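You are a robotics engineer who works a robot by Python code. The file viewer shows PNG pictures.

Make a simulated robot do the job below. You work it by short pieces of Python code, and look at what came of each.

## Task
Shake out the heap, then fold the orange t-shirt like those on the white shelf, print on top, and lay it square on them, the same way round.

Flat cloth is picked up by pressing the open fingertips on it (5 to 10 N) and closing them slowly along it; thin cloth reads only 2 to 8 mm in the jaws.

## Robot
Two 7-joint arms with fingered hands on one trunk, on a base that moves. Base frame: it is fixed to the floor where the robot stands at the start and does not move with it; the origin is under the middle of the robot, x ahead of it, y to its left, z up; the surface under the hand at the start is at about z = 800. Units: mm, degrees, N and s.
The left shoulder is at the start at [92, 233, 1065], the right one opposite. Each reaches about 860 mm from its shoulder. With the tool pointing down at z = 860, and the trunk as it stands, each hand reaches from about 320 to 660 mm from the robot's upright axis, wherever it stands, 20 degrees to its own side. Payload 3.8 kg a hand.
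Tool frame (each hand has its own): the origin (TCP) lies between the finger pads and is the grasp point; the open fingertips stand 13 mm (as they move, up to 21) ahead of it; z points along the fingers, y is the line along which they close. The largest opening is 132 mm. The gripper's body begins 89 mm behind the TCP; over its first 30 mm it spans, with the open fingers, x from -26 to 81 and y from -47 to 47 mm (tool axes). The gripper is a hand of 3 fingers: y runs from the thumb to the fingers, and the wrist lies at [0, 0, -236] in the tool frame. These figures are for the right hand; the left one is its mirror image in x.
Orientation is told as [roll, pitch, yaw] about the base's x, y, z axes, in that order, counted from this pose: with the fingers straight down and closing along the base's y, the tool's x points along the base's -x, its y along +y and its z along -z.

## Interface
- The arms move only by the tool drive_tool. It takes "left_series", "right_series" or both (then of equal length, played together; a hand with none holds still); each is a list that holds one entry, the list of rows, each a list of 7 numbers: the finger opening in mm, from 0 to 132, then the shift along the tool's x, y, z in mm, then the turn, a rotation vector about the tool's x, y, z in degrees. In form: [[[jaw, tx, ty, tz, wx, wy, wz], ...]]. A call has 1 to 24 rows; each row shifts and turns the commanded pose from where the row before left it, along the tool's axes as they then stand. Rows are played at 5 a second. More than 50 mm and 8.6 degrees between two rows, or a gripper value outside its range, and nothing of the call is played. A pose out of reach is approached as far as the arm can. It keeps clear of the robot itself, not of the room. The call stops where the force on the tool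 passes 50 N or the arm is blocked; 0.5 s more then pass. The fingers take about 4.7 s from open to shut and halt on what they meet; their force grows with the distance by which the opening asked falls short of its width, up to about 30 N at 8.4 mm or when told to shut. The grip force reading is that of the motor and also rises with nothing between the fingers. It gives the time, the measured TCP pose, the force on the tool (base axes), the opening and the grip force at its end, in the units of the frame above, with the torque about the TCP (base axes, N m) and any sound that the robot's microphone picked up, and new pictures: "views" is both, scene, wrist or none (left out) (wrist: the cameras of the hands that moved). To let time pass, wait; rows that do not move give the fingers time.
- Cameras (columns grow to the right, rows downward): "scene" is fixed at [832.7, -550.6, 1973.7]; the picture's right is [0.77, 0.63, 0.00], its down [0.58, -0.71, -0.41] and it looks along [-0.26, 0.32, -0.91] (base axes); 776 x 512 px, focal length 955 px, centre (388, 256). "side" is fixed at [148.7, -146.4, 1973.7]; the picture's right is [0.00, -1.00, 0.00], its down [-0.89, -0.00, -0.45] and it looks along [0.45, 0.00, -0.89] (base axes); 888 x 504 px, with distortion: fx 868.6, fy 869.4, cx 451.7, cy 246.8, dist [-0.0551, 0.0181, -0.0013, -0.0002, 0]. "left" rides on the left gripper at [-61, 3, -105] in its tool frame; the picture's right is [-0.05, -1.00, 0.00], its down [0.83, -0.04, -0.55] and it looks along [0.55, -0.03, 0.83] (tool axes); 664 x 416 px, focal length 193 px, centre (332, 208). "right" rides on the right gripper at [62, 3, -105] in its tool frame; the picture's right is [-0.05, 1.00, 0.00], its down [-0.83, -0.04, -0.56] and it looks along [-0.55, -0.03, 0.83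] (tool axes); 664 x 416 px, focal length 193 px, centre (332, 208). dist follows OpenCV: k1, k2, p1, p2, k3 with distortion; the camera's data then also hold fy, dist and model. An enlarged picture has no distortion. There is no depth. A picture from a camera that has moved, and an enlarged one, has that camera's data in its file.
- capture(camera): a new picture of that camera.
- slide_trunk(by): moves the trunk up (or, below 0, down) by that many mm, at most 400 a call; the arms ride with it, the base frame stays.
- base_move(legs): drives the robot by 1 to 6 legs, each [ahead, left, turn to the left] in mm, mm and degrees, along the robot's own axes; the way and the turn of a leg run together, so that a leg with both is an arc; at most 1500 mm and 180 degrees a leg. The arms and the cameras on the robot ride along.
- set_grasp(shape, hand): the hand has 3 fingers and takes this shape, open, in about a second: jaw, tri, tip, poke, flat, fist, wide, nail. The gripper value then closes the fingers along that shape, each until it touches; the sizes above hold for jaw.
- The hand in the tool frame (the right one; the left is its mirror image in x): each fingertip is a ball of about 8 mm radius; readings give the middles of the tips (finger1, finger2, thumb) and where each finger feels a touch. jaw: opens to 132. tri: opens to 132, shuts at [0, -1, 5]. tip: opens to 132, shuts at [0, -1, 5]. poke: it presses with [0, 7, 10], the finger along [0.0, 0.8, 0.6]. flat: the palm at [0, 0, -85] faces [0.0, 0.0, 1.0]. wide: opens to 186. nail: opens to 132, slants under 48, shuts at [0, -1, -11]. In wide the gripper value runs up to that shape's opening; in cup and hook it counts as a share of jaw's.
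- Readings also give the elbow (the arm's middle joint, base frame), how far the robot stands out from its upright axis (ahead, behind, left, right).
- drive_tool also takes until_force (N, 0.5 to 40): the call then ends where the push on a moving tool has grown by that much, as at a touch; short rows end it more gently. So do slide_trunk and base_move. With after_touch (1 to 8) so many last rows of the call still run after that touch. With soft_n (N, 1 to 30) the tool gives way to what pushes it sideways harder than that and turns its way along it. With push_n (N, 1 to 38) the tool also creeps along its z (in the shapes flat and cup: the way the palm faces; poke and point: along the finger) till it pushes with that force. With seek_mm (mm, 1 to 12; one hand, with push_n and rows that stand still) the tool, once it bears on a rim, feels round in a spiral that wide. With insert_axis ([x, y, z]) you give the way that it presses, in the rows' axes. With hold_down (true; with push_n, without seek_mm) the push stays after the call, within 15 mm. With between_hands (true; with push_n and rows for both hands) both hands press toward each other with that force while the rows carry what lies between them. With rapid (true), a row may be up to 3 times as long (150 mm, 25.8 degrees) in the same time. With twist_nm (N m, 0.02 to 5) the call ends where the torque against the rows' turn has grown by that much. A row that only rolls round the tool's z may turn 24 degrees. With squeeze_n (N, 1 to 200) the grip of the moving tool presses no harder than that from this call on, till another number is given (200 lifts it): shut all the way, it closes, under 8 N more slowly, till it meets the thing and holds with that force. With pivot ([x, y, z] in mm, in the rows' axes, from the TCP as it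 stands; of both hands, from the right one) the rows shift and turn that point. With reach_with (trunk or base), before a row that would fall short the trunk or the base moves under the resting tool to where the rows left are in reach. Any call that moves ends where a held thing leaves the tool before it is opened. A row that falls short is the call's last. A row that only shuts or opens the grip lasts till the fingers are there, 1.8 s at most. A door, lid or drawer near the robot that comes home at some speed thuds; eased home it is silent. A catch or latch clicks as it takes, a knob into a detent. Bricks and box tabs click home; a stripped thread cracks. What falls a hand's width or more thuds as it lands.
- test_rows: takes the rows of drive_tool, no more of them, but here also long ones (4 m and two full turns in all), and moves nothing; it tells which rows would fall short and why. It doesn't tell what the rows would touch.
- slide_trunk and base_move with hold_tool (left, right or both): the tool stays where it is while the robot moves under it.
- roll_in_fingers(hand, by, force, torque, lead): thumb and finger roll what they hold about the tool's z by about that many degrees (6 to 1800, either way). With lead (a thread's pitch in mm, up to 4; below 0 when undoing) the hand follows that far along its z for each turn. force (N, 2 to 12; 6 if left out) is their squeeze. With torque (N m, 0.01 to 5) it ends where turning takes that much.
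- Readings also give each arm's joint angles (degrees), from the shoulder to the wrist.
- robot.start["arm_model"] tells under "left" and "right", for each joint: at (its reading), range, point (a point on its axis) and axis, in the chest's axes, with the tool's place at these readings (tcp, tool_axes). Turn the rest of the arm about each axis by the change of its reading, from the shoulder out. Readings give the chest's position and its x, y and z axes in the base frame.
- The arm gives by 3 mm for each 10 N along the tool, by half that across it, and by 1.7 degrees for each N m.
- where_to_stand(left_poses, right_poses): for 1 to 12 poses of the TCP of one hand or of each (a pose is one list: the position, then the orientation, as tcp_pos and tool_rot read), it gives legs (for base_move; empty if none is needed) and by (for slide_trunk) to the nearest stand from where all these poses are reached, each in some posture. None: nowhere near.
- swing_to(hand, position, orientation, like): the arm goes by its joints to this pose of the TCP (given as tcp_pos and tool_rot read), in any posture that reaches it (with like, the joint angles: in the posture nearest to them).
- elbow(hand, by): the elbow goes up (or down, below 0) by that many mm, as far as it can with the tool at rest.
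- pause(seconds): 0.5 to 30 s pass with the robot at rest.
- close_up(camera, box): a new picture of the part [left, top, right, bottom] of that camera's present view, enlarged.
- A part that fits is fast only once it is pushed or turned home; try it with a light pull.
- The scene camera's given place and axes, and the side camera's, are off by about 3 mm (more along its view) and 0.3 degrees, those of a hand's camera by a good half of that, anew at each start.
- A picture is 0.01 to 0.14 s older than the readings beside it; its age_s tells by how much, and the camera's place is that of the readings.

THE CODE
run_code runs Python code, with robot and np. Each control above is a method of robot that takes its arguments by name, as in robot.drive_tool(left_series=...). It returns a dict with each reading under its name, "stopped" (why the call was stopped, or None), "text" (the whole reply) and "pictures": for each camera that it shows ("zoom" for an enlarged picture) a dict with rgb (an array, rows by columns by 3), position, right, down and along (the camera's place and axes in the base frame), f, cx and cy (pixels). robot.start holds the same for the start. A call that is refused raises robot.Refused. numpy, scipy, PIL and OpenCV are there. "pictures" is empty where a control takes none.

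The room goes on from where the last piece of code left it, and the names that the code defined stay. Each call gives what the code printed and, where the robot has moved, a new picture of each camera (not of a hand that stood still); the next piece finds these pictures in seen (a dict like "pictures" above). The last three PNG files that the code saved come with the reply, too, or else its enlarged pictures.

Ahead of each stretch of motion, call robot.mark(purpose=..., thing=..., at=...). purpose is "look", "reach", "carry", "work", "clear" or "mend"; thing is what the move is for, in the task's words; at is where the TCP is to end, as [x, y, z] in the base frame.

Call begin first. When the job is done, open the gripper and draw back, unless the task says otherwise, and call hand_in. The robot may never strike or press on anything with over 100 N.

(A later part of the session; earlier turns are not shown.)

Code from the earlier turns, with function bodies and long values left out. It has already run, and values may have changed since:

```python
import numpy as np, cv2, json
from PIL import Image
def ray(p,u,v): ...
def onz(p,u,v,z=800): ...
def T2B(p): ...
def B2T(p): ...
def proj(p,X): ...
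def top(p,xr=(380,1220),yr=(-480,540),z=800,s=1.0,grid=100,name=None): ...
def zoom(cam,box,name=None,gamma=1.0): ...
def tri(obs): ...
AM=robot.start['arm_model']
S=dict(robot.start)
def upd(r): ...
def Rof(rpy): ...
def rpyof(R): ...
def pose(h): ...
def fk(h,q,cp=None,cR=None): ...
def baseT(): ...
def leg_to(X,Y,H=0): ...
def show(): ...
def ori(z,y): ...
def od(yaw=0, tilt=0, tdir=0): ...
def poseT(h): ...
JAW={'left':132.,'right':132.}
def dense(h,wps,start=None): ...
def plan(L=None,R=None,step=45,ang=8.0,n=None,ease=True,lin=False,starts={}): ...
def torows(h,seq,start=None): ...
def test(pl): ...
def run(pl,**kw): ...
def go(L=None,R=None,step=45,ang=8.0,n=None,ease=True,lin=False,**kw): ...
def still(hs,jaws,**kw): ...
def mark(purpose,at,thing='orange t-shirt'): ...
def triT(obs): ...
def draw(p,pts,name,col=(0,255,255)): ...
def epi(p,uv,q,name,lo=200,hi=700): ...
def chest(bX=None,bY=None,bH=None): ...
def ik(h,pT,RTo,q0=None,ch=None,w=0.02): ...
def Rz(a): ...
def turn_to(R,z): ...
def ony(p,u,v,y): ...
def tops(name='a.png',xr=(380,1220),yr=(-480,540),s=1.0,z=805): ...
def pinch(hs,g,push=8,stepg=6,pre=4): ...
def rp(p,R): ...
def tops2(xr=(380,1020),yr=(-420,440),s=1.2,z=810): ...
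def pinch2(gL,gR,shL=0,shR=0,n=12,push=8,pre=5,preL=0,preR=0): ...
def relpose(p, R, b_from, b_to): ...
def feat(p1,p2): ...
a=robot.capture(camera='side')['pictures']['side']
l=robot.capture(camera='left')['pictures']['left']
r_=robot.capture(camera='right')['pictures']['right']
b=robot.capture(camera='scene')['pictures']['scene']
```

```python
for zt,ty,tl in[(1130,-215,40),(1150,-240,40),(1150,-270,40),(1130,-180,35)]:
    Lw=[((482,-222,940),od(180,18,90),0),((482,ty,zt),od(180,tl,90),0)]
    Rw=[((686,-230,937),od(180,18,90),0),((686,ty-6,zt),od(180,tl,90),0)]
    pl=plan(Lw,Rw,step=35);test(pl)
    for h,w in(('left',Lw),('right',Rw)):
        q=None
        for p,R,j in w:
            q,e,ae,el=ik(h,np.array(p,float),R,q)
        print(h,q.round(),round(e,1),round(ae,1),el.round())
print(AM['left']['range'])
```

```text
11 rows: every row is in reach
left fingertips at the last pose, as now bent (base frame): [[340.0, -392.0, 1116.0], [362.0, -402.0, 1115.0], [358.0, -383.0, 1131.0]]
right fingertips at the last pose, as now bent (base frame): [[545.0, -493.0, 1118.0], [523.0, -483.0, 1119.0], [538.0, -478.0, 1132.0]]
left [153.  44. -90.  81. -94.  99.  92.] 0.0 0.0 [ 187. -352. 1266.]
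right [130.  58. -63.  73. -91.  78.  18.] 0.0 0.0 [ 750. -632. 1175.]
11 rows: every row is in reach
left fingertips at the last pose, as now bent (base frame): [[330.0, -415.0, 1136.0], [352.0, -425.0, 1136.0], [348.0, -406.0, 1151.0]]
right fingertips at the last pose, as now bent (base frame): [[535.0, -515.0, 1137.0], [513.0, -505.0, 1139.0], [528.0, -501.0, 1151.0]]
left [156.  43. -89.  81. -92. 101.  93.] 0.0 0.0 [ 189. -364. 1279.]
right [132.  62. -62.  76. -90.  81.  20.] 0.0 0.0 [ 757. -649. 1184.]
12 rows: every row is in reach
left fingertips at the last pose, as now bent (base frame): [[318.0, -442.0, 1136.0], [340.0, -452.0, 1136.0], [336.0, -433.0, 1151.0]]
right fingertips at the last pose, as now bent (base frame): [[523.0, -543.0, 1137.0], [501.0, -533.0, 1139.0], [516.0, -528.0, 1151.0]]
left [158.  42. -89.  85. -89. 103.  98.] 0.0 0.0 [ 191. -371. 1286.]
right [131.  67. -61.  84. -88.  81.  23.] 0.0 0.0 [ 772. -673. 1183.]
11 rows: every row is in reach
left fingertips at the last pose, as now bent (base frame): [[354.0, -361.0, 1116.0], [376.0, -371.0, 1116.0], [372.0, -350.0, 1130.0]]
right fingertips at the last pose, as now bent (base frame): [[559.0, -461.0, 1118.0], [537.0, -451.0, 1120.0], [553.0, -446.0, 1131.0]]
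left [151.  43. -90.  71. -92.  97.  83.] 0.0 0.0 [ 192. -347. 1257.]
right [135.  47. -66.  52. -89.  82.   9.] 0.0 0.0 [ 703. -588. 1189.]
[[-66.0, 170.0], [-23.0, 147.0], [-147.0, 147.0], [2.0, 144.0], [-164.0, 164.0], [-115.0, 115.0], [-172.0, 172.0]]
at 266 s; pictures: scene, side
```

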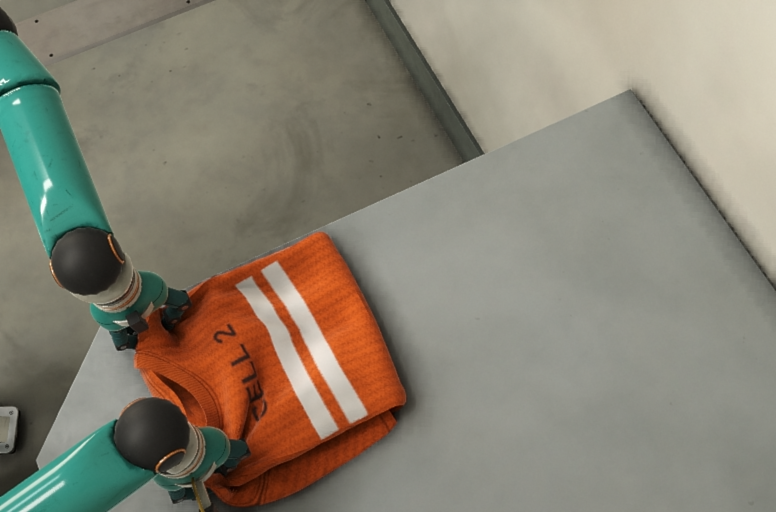

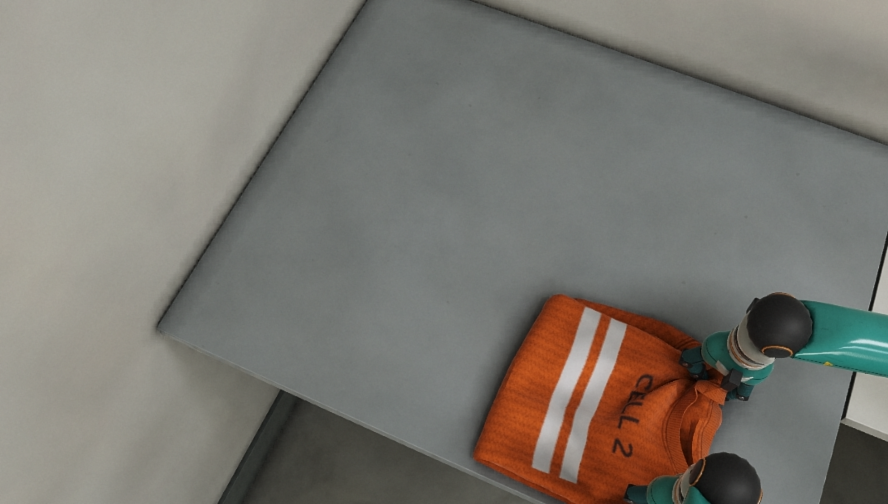

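```python
mark('carry',(880,-670,862))
r=go(L=[((482,-222,935),od(180,18,90),0)],R=[((686,-229,932),od(180,18,90),0)],step=25)
show()
```

```text
t 267.7 stopped None baseT [ 254.1 -781.6   61.9] trunk [-356.0, 126.0] out [730.0, 280.0, 360.0, 410.0]
left T [ 481.9 -220.2  930.7] z [-0.01  0.3  -0.95] y [ 0.   -0.95 -0.3 ] F [ 0.8  0.  -1. ] gap 15.3 gf 30.2 elb [ 184. -292. 1151.] q [129.5, 44.9, -83.1, 84.5, -91.9, 91.5, 95.6]
right T [ 687.1 -228.9  928.4] z [-0.    0.31 -0.95] y [-0.   -0.95 -0.31] F [-0.6  0.1 -0.6] gap 9.3 gf 29.9 elb [ 741. -591. 1099.] q [117.0, 49.9, -67.2, 67.6, -92.6, 82.9, 16.1]
at 268 s; pictures: scene, right, left, side
```

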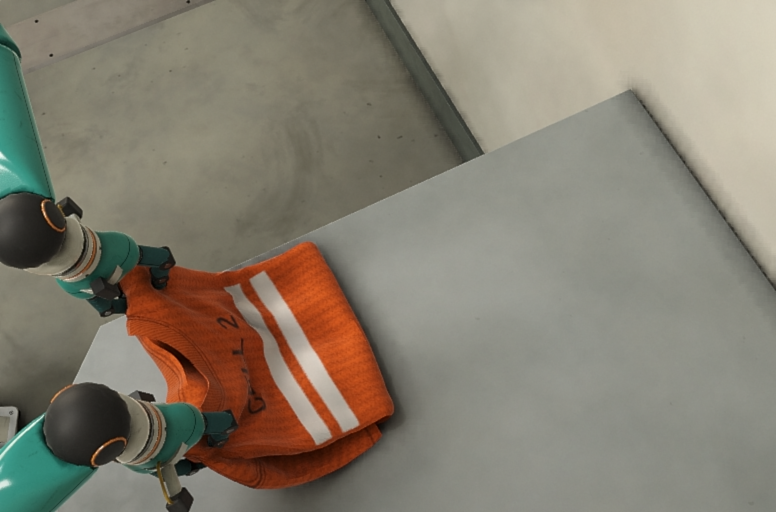

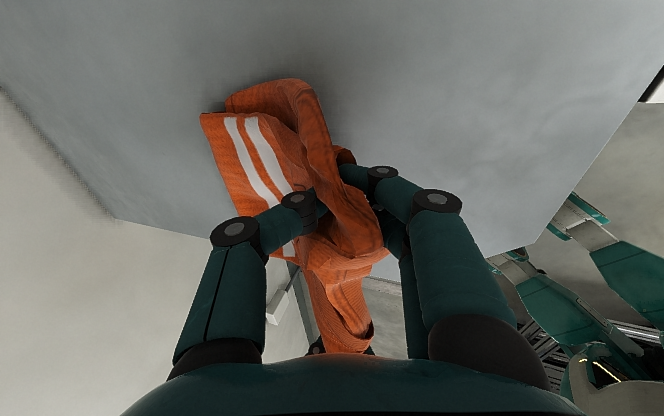

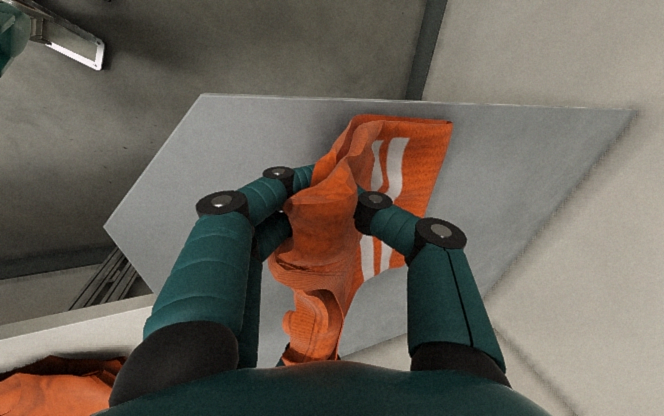

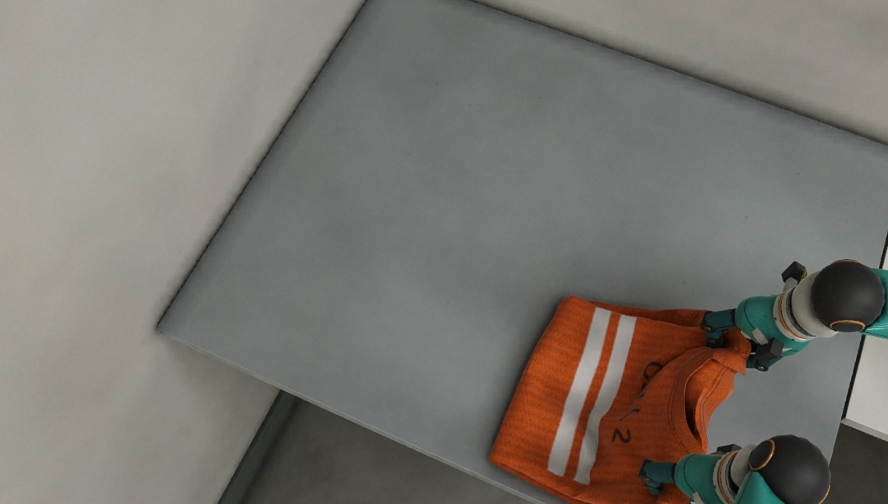

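```python
zoom('right',(190,60,430,300),'a.png',0.75);zoom('left',(240,90,480,330),'b.png',0.8);zoom('scene',(60,200,420,512),'c.png',0.8)
print(S['right_fingertips'],S['left_fingertips'],S.get('right_touch'),S.get('left_touch'))
```

```text
[[11.5, 8.6, 3.0], [-11.3, 9.5, 2.5], [0.0, -5.9, 1.4]] [[-11.6, 10.8, 2.2], [11.8, 11.4, 2.9], [0.5, -10.6, 1.3]] None [None, [10.6, 8.4, 12.5], None]
at 269 s; pictures: a.png, b.png, c.png
```

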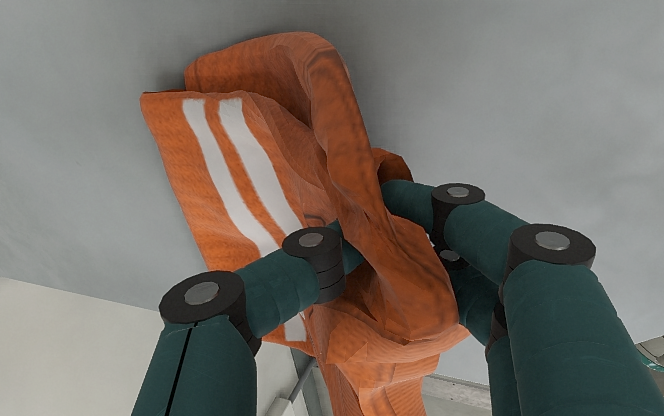

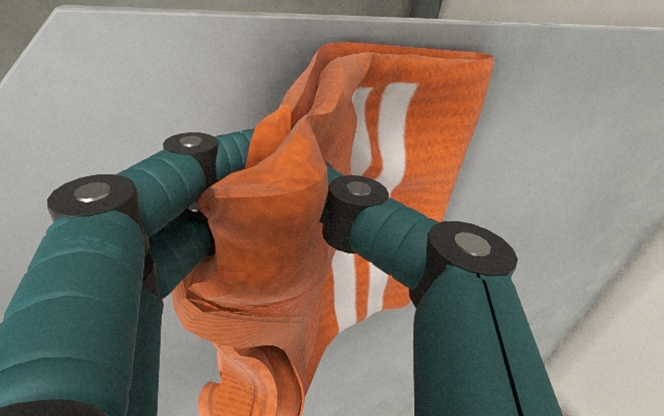

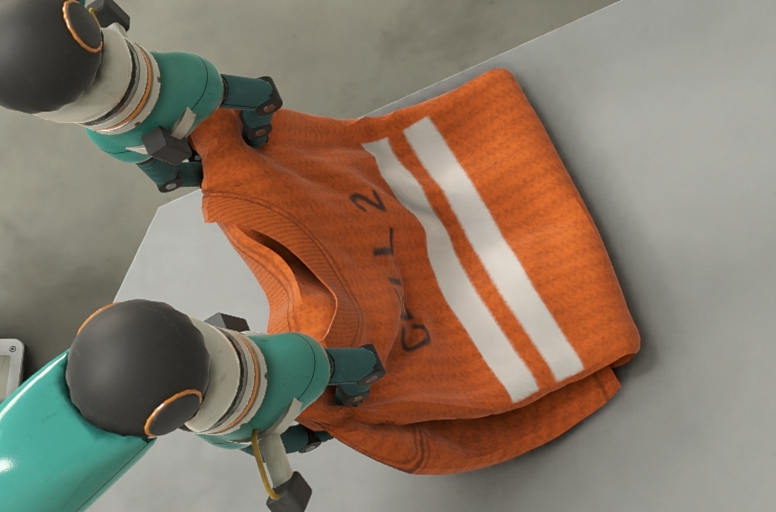

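```python
r=go(L=[((482,-215,1050),od(180,30,90),0),((482,-232,1145),od(180,38,90),0)],R=[((687,-220,1050),od(180,30,90),0),((687,-234,1145),od(180,38,90),0)],step=25)
show()
```

```text
t 271.0 stopped None baseT [ 254.1 -781.6   61.9] trunk [-356.0, 126.0] out [710.0, 280.0, 320.0, 440.0]
left T [ 481.7 -231.  1144.3] z [ 0.    0.62 -0.79] y [-0.   -0.79 -0.62] F [ 1.  -0.5 -0.6] gap 14.7 gf 30.2 elb [ 193. -346. 1256.] q [150.7, 42.9, -81.8, 80.0, -95.9, 105.5, 91.6]
right T [ 685.6 -234.6 1144.2] z [ 0.    0.61 -0.79] y [ 0.01 -0.79 -0.61] F [-0.5  0.4 -0.5] gap 8.1 gf 30.0 elb [ 748. -628. 1176.] q [130.2, 57.7, -58.1, 71.9, -92.5, 84.3, 17.6]
at 271 s; pictures: scene, right, left, side
```

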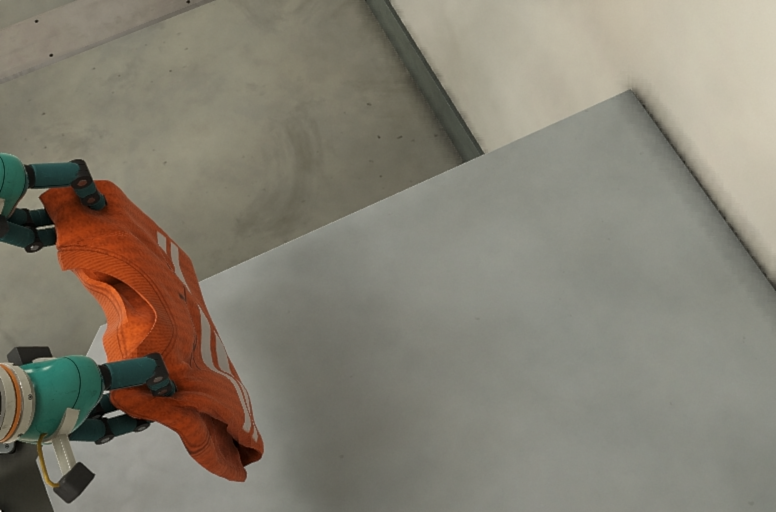

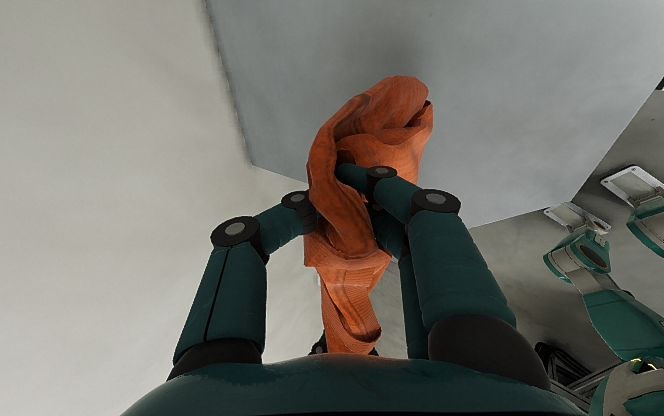

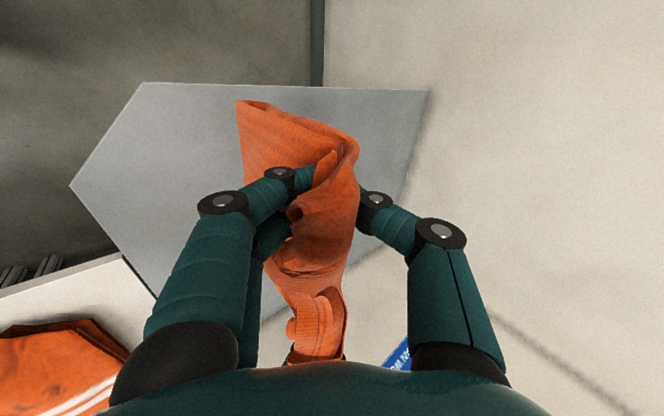

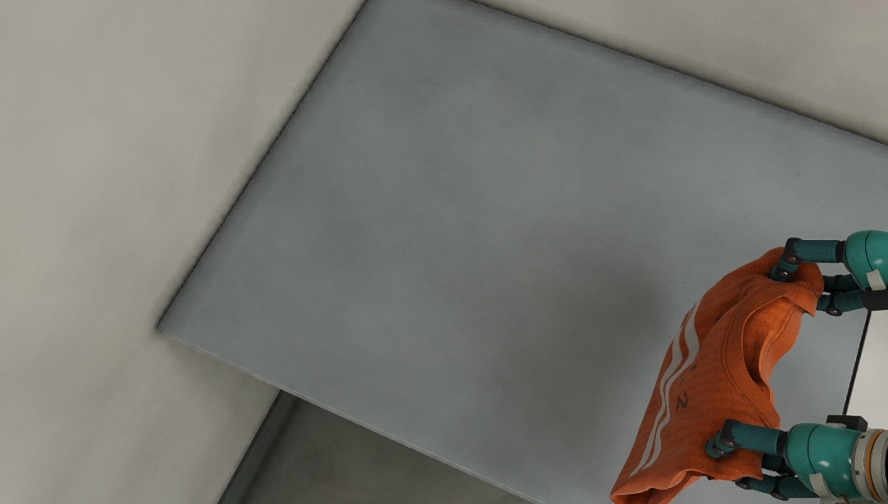

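```python
zr=zoom('right',(250,50,490,290),'a.png',0.7);zl=zoom('left',(180,70,420,310),'b.png',0.8);zs=zoom('scene',(0,150,360,512),'c.png',0.8)
print(triT([(seen['left'],237,101),(seen['side'],612,500)]))
print(triT([(seen['right'],430,102),(seen['scene'],262,455)]))
print(triT([(seen['right'],400,76),(seen['scene'],243,481)]))
```

```text
(array([ 471., -181.,  806.]), array([9., 9.]))
(array([ 697., -191.,  811.]), array([10.7, 10.7]))
(array([ 749., -209.,  994.]), array([1.5, 1.5]))
at 272 s; pictures: a.png, b.png, c.png
```

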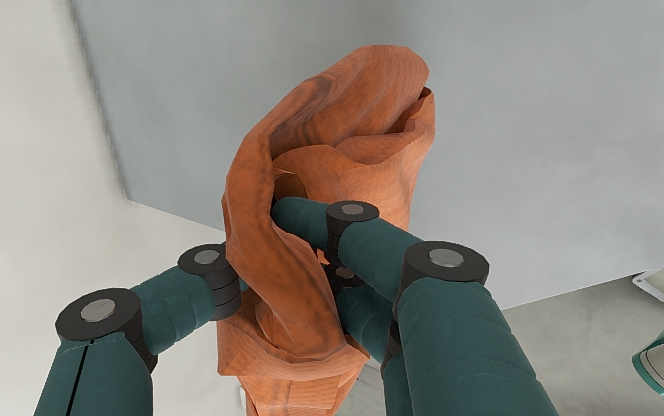

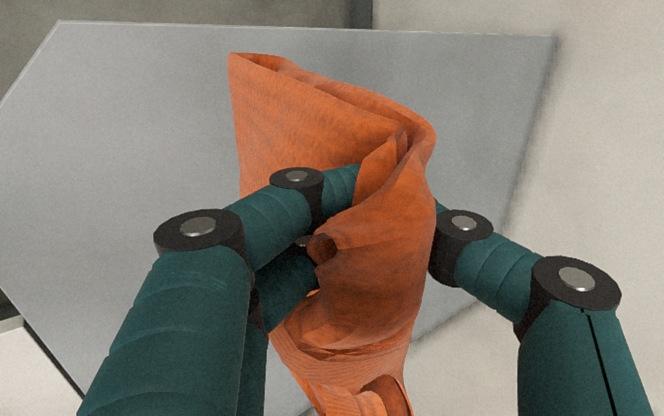

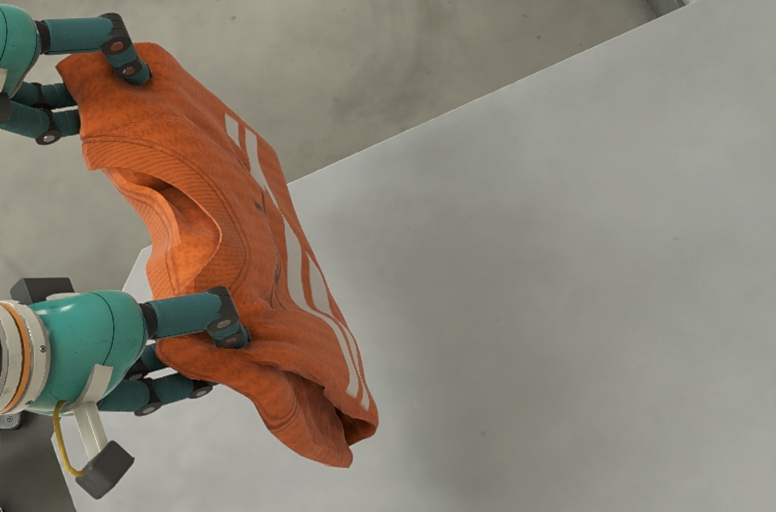

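```python
for cam,uv in[('left',(237,101)),('left',(250,101)),('left',(268,103)),('side',(612,500)),('side',(611,492)),('right',(430,102)),('right',(433,112)),('scene',(262,455)),('scene',(247,464)),('scene',(258,460))]:
    print(cam,uv,[tuple(B2T(onz(seen[cam],*uv,z)).round()[:2]) for z in(820,860,880,900,920)])
zoom('side',(590,330,800,504),'a.png',0.7)
```

```text
left (237, 101) [(np.float64(461.0), np.float64(-188.0)), (np.float64(457.0), np.float64(-199.0)), (np.float64(455.0), np.float64(-204.0)), (np.float64(453.0), np.float64(-210.0)), (np.float64(451.0), np.float64(-215.0))]
left (250, 101) [(np.float64(461.0), np.float64(-166.0)), (np.float64(457.0), np.float64(-179.0)), (np.float64(455.0), np.float64(-185.0)), (np.float64(453.0), np.float64(-192.0)), (np.float64(451.0), np.float64(-198.0))]
left (268, 103) [(np.float64(465.0), np.float64(-132.0)), (np.float64(461.0), np.float64(-148.0)), (np.float64(458.0), np.float64(-157.0)), (np.float64(456.0), np.float64(-165.0)), (np.float64(454.0), np.float64(-173.0))]
side (612, 500) [(np.float64(476.0), np.float64(-176.0)), (np.float64(466.0), np.float64(-173.0)), (np.float64(462.0), np.float64(-171.0)), (np.float64(457.0), np.float64(-169.0)), (np.float64(452.0), np.float64(-167.0))]
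side (611, 492) [(np.float64(485.0), np.float64(-172.0)), (np.float64(475.0), np.float64(-168.0)), (np.float64(470.0), np.float64(-167.0)), (np.float64(465.0), np.float64(-165.0)), (np.float64(460.0), np.float64(-163.0))]
right (430, 102) [(np.float64(708.0), np.float64(-199.0)), (np.float64(712.0), np.float64(-209.0)), (np.float64(713.0), np.float64(-214.0)), (np.float64(715.0), np.float64(-219.0)), (np.float64(717.0), np.float64(-224.0))]
right (433, 112) [(np.float64(692.0), np.float64(-208.0)), (np.float64(698.0), np.float64(-217.0)), (np.float64(700.0), np.float64(-221.0)), (np.float64(703.0), np.float64(-226.0)), (np.float64(706.0), np.float64(-231.0))]
scene (262, 455) [(np.float64(690.0), np.float64(-186.0)), (np.float64(700.0), np.float64(-185.0)), (np.float64(705.0), np.float64(-185.0)), (np.float64(711.0), np.float64(-184.0)), (np.float64(716.0), np.float64(-184.0))]
scene (247, 464) [(np.float64(692.0), np.float64(-206.0)), (np.float64(702.0), np.float64(-205.0)), (np.float64(707.0), np.float64(-204.0)), (np.float64(712.0), np.float64(-203.0)), (np.float64(717.0), np.float64(-202.0))]
scene (258, 460) [(np.float64(694.0), np.float64(-193.0)), (np.float64(704.0), np.float64(-191.0)), (np.float64(709.0), np.float64(-191.0)), (np.float64(714.0), np.float64(-190.0)), (np.float64(719.0), np.float64(-190.0))]
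at 272 s; pictures: a.png
```

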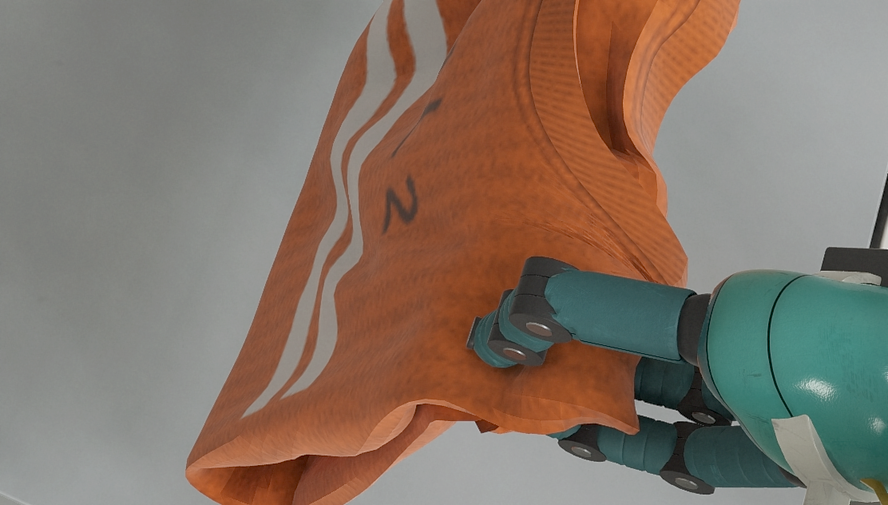

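```python
b0=baseT();b1=np.array([350,-670,0.])
Rf=od(90,40,0)
pL,RL=relpose((880,-670+102,1155),Rf,b0,b1);pR,RR=relpose((880,-670-102,1155),Rf,b0,b1)
print(pL.round(),pR.round(),RL.round(2))
# mid waypoint keeps the spacing
cL,_=poseT('left');cR,_=poseT('right');c0=(cL+cR)/2;c1=(pL+pR)/2;cm=(c0+c1)/2
dm=Rz(-14)@np.array([102,0,0])
Lw=[(cm-dm,Rz(-14)@od(180,39,90),0),(pL,RL,0)];Rw=[(cm+dm,Rz(-14)@od(180,39,90),0),(pR,RR,0)]
plc=plan(Lw,Rw,step=25,ang=5);test(plc)
ch=chest(*b1)
for h,sg in(('left',1),('right',-1)):
    q=None
    for X,z,tl in[(880,1155,40),(1090,1150,40),(1090,1095,40),(1000,1000,45),(930,920,50),(875,865,55),(780,865,55),(740,950,50)]:
        q,e,ae,el=ik(h,np.array([X,-670+sg*102,z],float),od(90,tl,0),q,ch)
        print(h,X,z,tl,q.round(),round(e,1),round(ae,1),el.round())
print(leg_to(*b1),B2T(S['chest position']),S['chest axes'])
```

```text
[ 414. -266. 1155.] [ 594. -362. 1155.] [[ 0.88 -0.36  0.3 ]
 [-0.47 -0.68  0.57]
 [-0.   -0.64 -0.77]]
8 rows: every row is in reach
left fingertips at the last pose, as now bent (base frame): [[257.0, -406.0, 1147.0], [272.0, -425.0, 1147.0], [277.0, -406.0, 1161.0]]
right fingertips at the last pose, as now bent (base frame): [[398.0, -585.0, 1146.0], [383.0, -566.0, 1148.0], [399.0, -569.0, 1159.0]]
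left 880 1155 40 [149.  65. -73. 108. -91.  96.  75.] 0.0 0.0 [ 668. -289. 1247.]
left 1090 1150 40 [ 142.   45.  -77.   56. -100.   82.   43.] 0.0 0.0 [ 727. -391. 1215.]
left 1090 1095 40 [ 136.   48.  -78.   66. -103.   78.   49.] 0.0 0.0 [ 734. -367. 1190.]
left 1000 1000 45 [ 128.   61.  -80.  105. -117.   78.   78.] 0.0 0.0 [ 717. -293. 1160.]
left 930 920 50 [ 123.   63.  -88.  127. -134.   81.   99.] 0.0 0.0 [ 716. -277. 1133.]
left 875 865 55 [ 123.   58. -102.  138. -149.   89.  118.] 0.0 0.0 [ 730. -300. 1123.]
left 780 865 55 [ 167.   17. -139.  144. -134.   68.  172.] 28.4 3.5 [ 656. -551. 1288.]
left 740 950 50 [ 170.   45. -114.  144. -103.   74.  134.] 43.5 6.9 [ 643. -406. 1324.]
right 880 1155 40 [147.  64. -70. 108. -92.  97.  75.] 0.0 0.0 [  673. -1050.  1241.]
right 1090 1150 40 [ 141.   44.  -76.   55. -101.   83.   42.] 0.0 0.0 [ 728. -949. 1213.]
right 1090 1095 40 [ 136.   47.  -77.   65. -104.   79.   49.] 0.0 0.0 [ 734. -973. 1188.]
right 1000 1000 45 [ 128.   60.  -80.  105. -117.   78.   77.] 0.0 0.0 [  718. -1048.  1158.]
right 930 920 50 [ 123.   62.  -87.  126. -134.   82.   99.] 0.0 0.0 [  717. -1063.  1132.]
right 875 865 55 [ 124.   57. -102.  138. -149.   89.  119.] 0.0 0.0 [  731. -1040.  1123.]
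right 780 865 55 [ 167.   17. -139.  144. -134.   68.  172.] 26.6 3.3 [ 655. -792. 1288.]
right 740 950 50 [ 170.   44. -114.  144. -104.   74.  134.] 41.8 6.6 [ 642. -934. 1325.]
[146.6662789187929, 48.695695183384615, -61.9] [ 277.03 -741.51 1054.8 ] [[0.695, 0.5367, -0.4784], [-0.6113, 0.7914, -0.0001], [0.3786, 0.2925, 0.8781]]
at 272 s; pictures: scene, side
```

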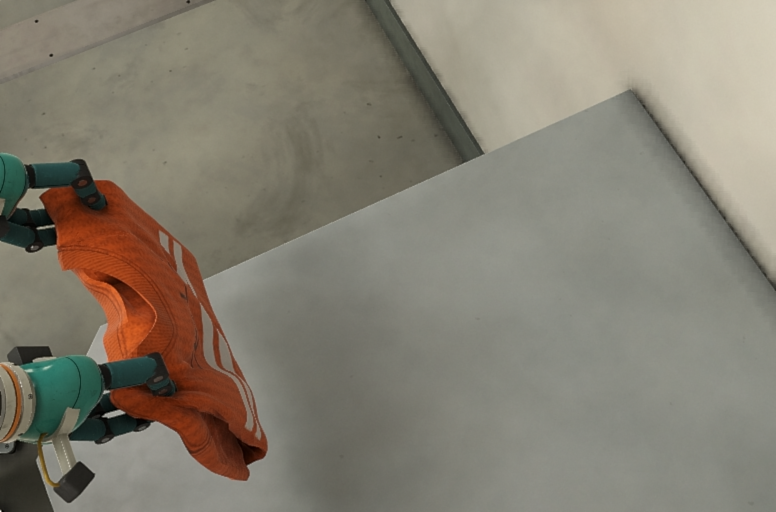

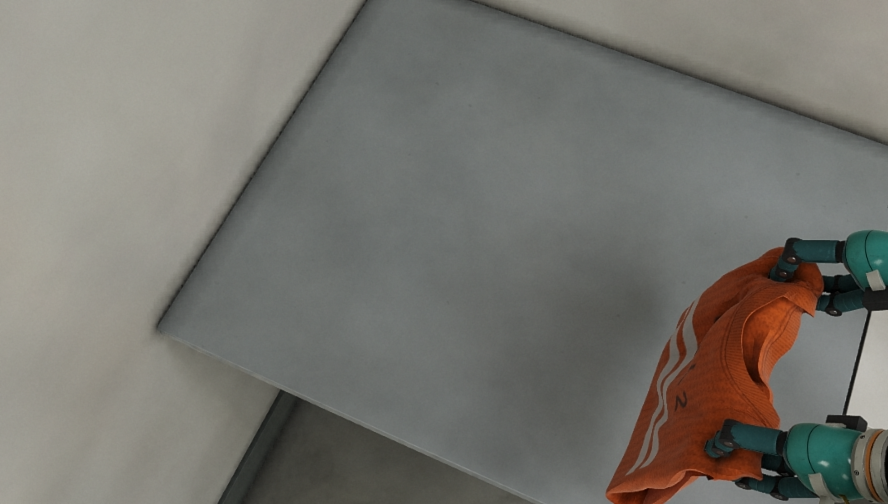

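```python
for bx in(250,270,290):
    ch=chest(bx,-670,0);h='left';q=None;print(bx)
    for X,z,tl in[(880,1155,40),(1090,1140,40),(1090,1095,40),(1000,1000,45),(930,920,50),(875,865,55),(820,865,55),(780,870,55),(760,900,50),(760,1000,35)]:
        q,e,ae,el=ik(h,np.array([X,-670+102,z],float),od(90,tl,0),q,ch)
        print('  ',X,z,tl,q.round(),round(e,1),round(ae,1),el.round())
```

```text
250
   880 1155 40 [144.  59. -75.  88. -97.  90.  61.] 0.0 0.0 [ 596. -321. 1232.]
   1090 1140 40 [141.  25. -85.  11. -90.  69.  18.] 23.0 3.5 [ 636. -502. 1191.]
   1090 1095 40 [138.  24. -88.  11. -87.  67.  19.] 13.2 2.0 [ 643. -503. 1172.]
   1000 1000 45 [ 132.   52.  -89.   79. -110.   64.   64.] 0.0 0.0 [ 636. -343. 1165.]
   930 920 50 [ 125.   58.  -93.  105. -131.   67.   89.] 0.0 0.0 [ 628. -302. 1136.]
   875 865 55 [ 121.   58.  -99.  119. -148.   74.  107.] 0.0 0.0 [ 630. -296. 1115.]
   820 865 55 [ 125.   59. -103.  130. -149.   81.  114.] 0.0 0.0 [ 628. -298. 1128.]
   780 870 55 [ 128.   58. -107.  137. -148.   86.  121.] 0.0 0.0 [ 628. -306. 1144.]
   760 900 50 [ 134.   61. -102.  140. -135.   84.  117.] 0.0 0.0 [ 614. -297. 1172.]
   760 1000 35 [140.  68. -84. 126. -99.  84.  91.] 0.0 0.0 [ 582. -272. 1208.]
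270
   880 1155 40 [145.  60. -75.  93. -96.  91.  64.] 0.0 0.0 [ 610. -313. 1235.]
   1090 1140 40 [142.  25. -83.  11. -92.  72.  18.] 11.6 1.8 [ 653. -504. 1196.]
   1090 1095 40 [139.  24. -83.  12. -92.  70.  19.] 1.6 0.2 [ 661. -504. 1176.]
   1000 1000 45 [ 129.   54.  -85.   85. -114.   69.   66.] 0.0 0.0 [ 654. -329. 1157.]
   930 920 50 [ 123.   60.  -89.  109. -132.   71.   90.] 0.0 0.0 [ 646. -293. 1129.]
   875 865 55 [ 120.   59.  -98.  123. -149.   77.  108.] 0.0 0.0 [ 649. -292. 1111.]
   820 865 55 [ 125.   58. -103.  133. -149.   84.  117.] 0.0 0.0 [ 649. -299. 1129.]
   780 870 55 [ 130.   56. -108.  141. -147.   89.  124.] 0.0 0.0 [ 650. -314. 1150.]
   760 900 50 [ 136.   60. -104.  143. -135.   86.  121.] 0.1 0.0 [ 634. -304. 1182.]
   760 1000 35 [141.  68. -84. 130. -97.  85.  94.] 0.0 0.0 [ 598. -271. 1213.]
290
   880 1155 40 [146.  62. -74.  97. -95.  92.  67.] 0.0 0.0 [ 624. -305. 1237.]
   1090 1140 40 [142.  26. -77.  14. -97.  75.  20.] 0.7 0.1 [ 672. -498. 1201.]
   1090 1095 40 [ 137.   35.  -78.   37. -101.   74.   33.] 0.0 0.0 [ 686. -438. 1181.]
   1000 1000 45 [ 127.   56.  -81.   90. -116.   72.   69.] 0.0 0.0 [ 671. -317. 1150.]
   930 920 50 [ 121.   61.  -87.  114. -133.   75.   91.] 0.0 0.0 [ 663. -286. 1123.]
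   875 865 55 [ 120.   59.  -97.  127. -149.   81.  109.] 0.0 0.0 [ 668. -289. 1108.]
   820 865 55 [ 125.   58. -104.  137. -149.   87.  119.] 0.0 0.0 [ 670. -302. 1131.]
   780 870 55 [ 134.   54. -112.  144. -146.   91.  130.] 0.1 0.0 [ 672. -330. 1165.]
   760 900 50 [ 170.   38. -139.  144. -134.   60.  151.] 5.7 0.7 [ 593. -435. 1318.]
   760 1000 35 [152.  69. -95. 133. -95.  79.  97.] 0.0 0.0 [ 597. -275. 1248.]
at 272 s; pictures: none, as the robot has not moved
```

```python
b0=baseT();b1=np.array([295,-670,0.])
Rf=od(90,40,0)
pL,RL=relpose((900,-670+102,1160),Rf,b0,b1);pR,RR=relpose((900,-670-102,1160),Rf,b0,b1)
cL,_=poseT('left');cR,_=poseT('right');c0=(cL+cR)/2;c1=(pL+pR)/2;cm=(c0+c1)/2
dm=Rz(-14)@np.array([102,0,0])
Lw=[(cm-dm,Rz(-14)@od(180,39,90),0),(pL,RL,0)];Rw=[(cm+dm,Rz(-14)@od(180,39,90),0),(pR,RR,0)]
plc=plan(Lw,Rw,step=25,ang=4.5);r=test(plc)
assert 'every row is in reach' in r['text']
run(plc);show()
if not S.get('stopped') and S['right_finger_gap']>4 and S['left_finger_gap']>4:
    r=upd(robot.base_move(legs=[leg_to(*b1)]));print(r['stopped']);show()
```

```text
8 rows: every row is in reach
left fingertips at the last pose, as now bent (base frame): [[316.0, -360.0, 1152.0], [331.0, -379.0, 1152.0], [336.0, -360.0, 1166.0]]
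right fingertips at the last pose, as now bent (base frame): [[457.0, -539.0, 1152.0], [443.0, -520.0, 1153.0], [458.0, -523.0, 1164.0]]
t 274.4 stopped None baseT [ 254.1 -781.6   61.9] trunk [-356.0, 126.0] out [620.0, 280.0, 420.0, 420.0]
left T [ 449.2 -200.  1160.7] z [ 0.31  0.57 -0.77] y [-0.36 -0.68 -0.64] F [ 1.  -0.5 -1. ] gap 13.2 gf 29.4 elb [  96. -317. 1240.] q [146.5, 60.8, -76.0, 93.2, -94.8, 90.7, 64.7]
right T [ 629.7 -295.2 1159.8] z [ 0.3   0.57 -0.76] y [-0.36 -0.67 -0.65] F [-0.4  0.2 -0.4] gap 7.8 gf 30.2 elb [ 734. -636. 1213.] q [138.9, 57.8, -64.3, 92.8, -101.2, 97.5, 63.9]
None
t 277.8 stopped None baseT [ 297.3 -669.3   -0.3] trunk [-356.0, 126.0] out [620.0, 280.0, 420.0, 420.0]
left T [ 900.2 -567.2 1161.2] z [ 0.64 -0.   -0.76] y [-0.76 -0.01 -0.64] F [-0.  -1.1 -0.8] gap 13.2 gf 29.9 elb [ 632. -310. 1240.] q [146.6, 60.8, -76.0, 93.2, -94.9, 90.8, 64.8]
right T [ 900.4 -770.8 1160.3] z [ 0.65  0.   -0.76] y [-0.76  0.   -0.65] F [-0.1  0.5 -0.7] gap 7.5 gf 30.1 elb [  650. -1024.  1213.] q [139.0, 57.8, -64.3, 92.8, -101.1, 97.5, 63.9]
at 278 s; pictures: scene, right, left, side
```

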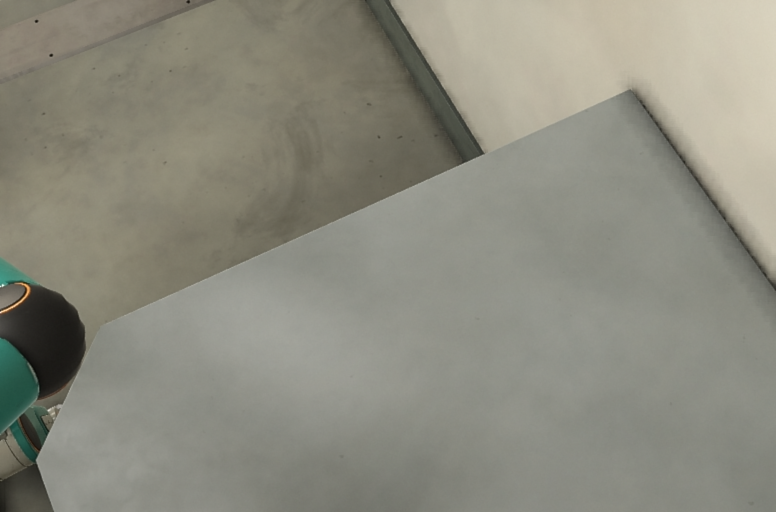

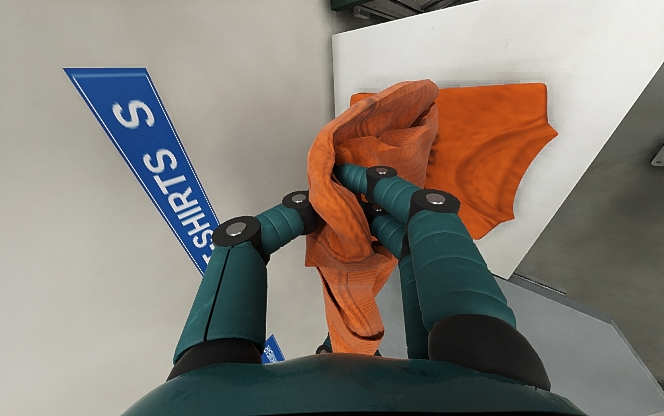

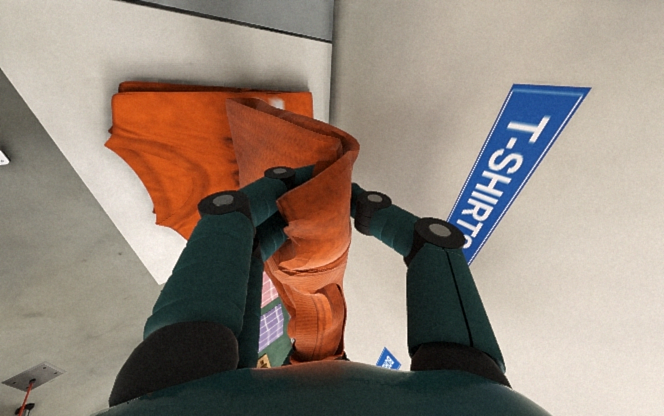

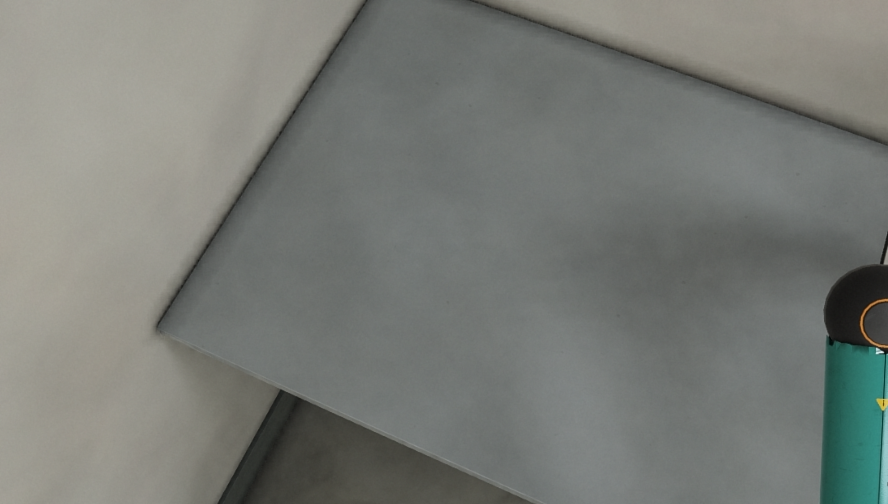

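```python
zl=zoom('left',(80,60,340,260),'a.png',0.8);zr=zoom('right',(320,60,580,260),'b.png',0.8)
PL0,PR0=seen['left'],seen['right']
i1=top(zl,(700,1220),(-920,-420),832,1.2,grid=50);i2=top(zr,(700,1220),(-920,-420),832,1.2,grid=50)
Image.fromarray(np.hstack([i1,i2])).save('c.png')
print(triT([(seen['left'],105,145),(seen['right'],514,218)]),triT([(seen['left'],156,225),(seen['right'],558,134)]))
```

```text
(array([ 767., -602.,  815.]), array([2.2, 2.2])) (array([ 772., -750.,  820.]), array([2.4, 2.4]))
at 279 s; pictures: a.png, b.png, c.png
```

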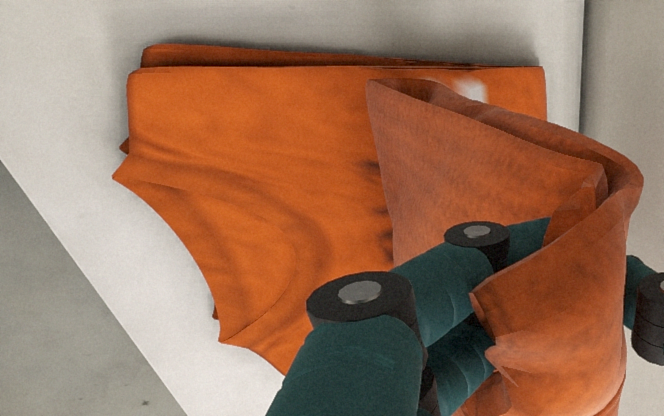

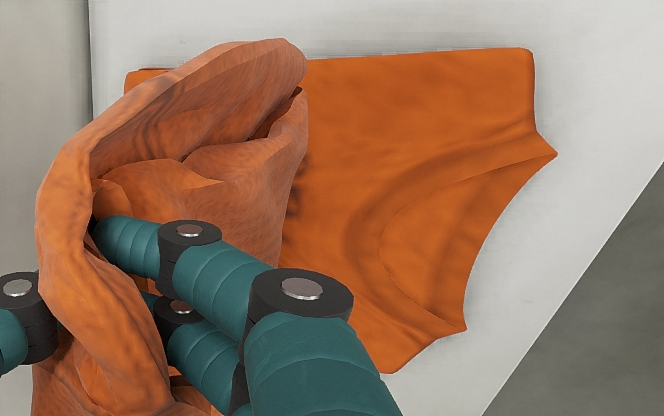

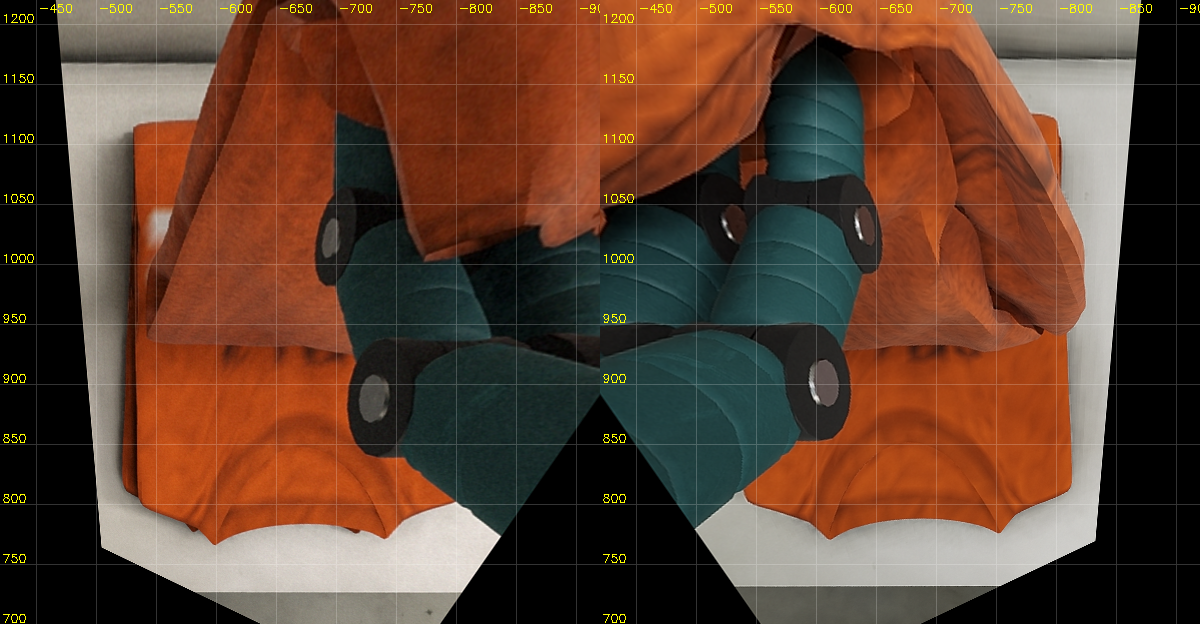

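```python
YC=-667
def two(X,z,tl,j=0,yc=None,dX=0,half=102):
    yc=YC if yc is None else yc
    return ((X-dX,yc+half,z),od(90,tl,0),j),((X+dX,yc-half,z),od(90,tl,0),j)
W=[two(1020,1150,40,dX=1),two(1075,1118,40,dX=2)]
pl=plan([w[0] for w in W],[w[1] for w in W],step=20);r=test(pl)
assert 'every row is in reach' in r['text']
run(pl);show()
```

```text
11 rows: every row is in reach
left fingertips at the last pose, as now bent (base frame): [[749.0, -941.0, 1109.0], [739.0, -962.0, 1107.0], [758.0, -958.0, 1123.0]]
right fingertips at the last pose, as now bent (base frame): [[660.0, -1151.0, 1109.0], [670.0, -1129.0, 1109.0], [674.0, -1144.0, 1121.0]]
t 281.5 stopped None baseT [ 297.4 -669.3   -0.3] trunk [-356.0, 126.0] out [800.0, 280.0, 320.0, 310.0]
left T [1073.8 -564.7 1117.6] z [ 0.65  0.   -0.76] y [-0.76  0.   -0.65] F [-0.  -0.9 -0.6] gap 13.2 gf 29.7 elb [ 685. -413. 1196.] q [138.5, 40.2, -78.4, 45.8, -100.5, 76.7, 37.4]
right T [1077.4 -769.1 1117.4] z [ 0.64 -0.   -0.76] y [-0.76  0.   -0.64] F [ 0.3  0.6 -0.5] gap 7.5 gf 30.2 elb [ 689. -912. 1183.] q [135.9, 36.4, -68.8, 41.5, -108.4, 79.6, 34.9]
at 282 s; pictures: scene, right, left, side
```

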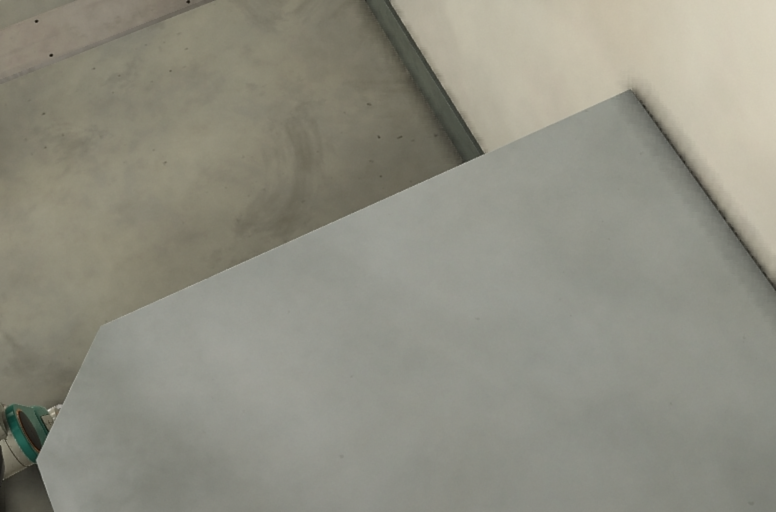

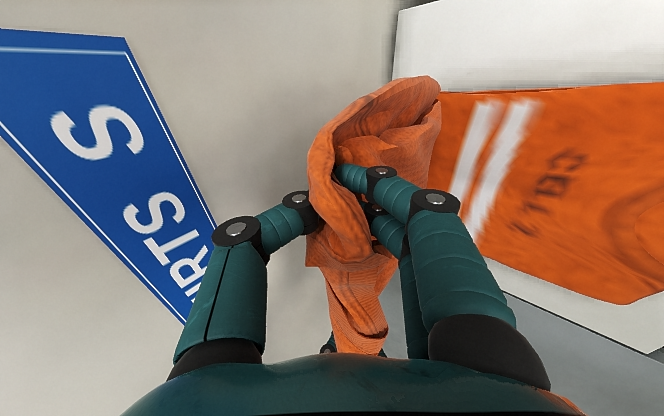

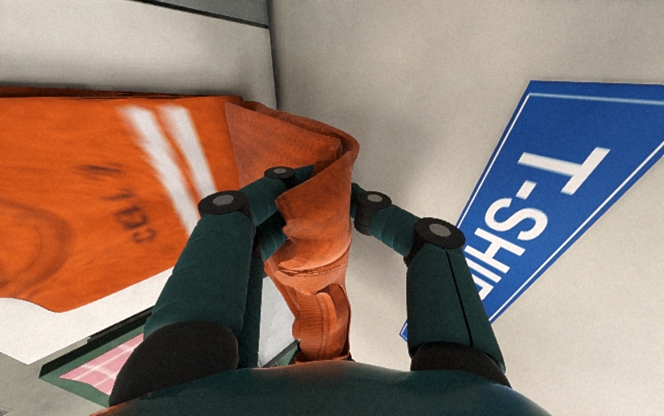

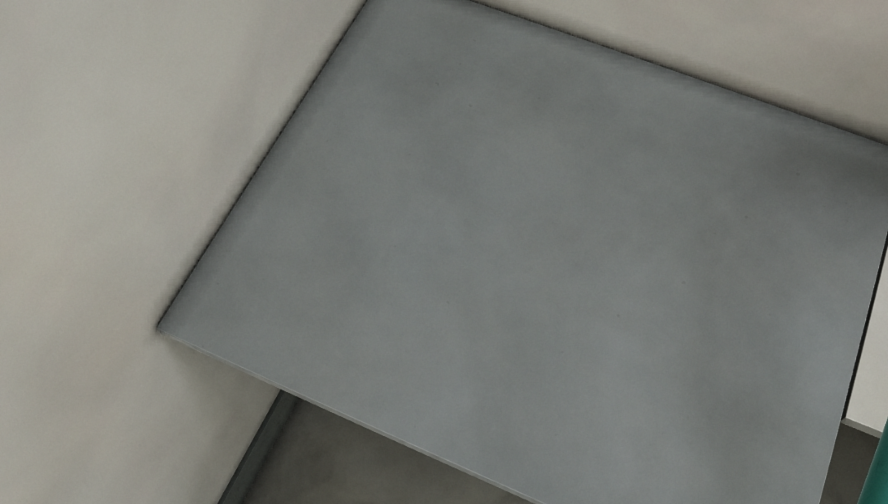

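```python
zl=zoom('left',(150,50,370,220),'a.png',0.8);zr=zoom('right',(330,40,550,210),'b.png',0.8)
PL1,PR1=seen['left'],seen['right']
i1=top(PL1,(700,1220),(-920,-420),836,1.2,grid=50);i2=top(PR1,(700,1220),(-920,-420),836,1.2,grid=50)
Image.fromarray(np.hstack([i1,i2])).save('c.png')
for cam,uv in[('left',(225,102)),('left',(243,101)),('right',(441,101))]:
    print(cam,uv,[B2T(onz(seen[cam],*uv,z)).round()[:2].tolist() for z in(836,850,865,880)])
```

```text
left (225, 102) [[1096.0, -538.0], [1093.0, -536.0], [1089.0, -535.0], [1085.0, -533.0]]
left (243, 101) [[1123.0, -537.0], [1119.0, -535.0], [1114.0, -534.0], [1109.0, -532.0]]
right (441, 101) [[1097.0, -795.0], [1094.0, -796.0], [1090.0, -798.0], [1086.0, -799.0]]
at 283 s; pictures: a.png, b.png, c.png
```

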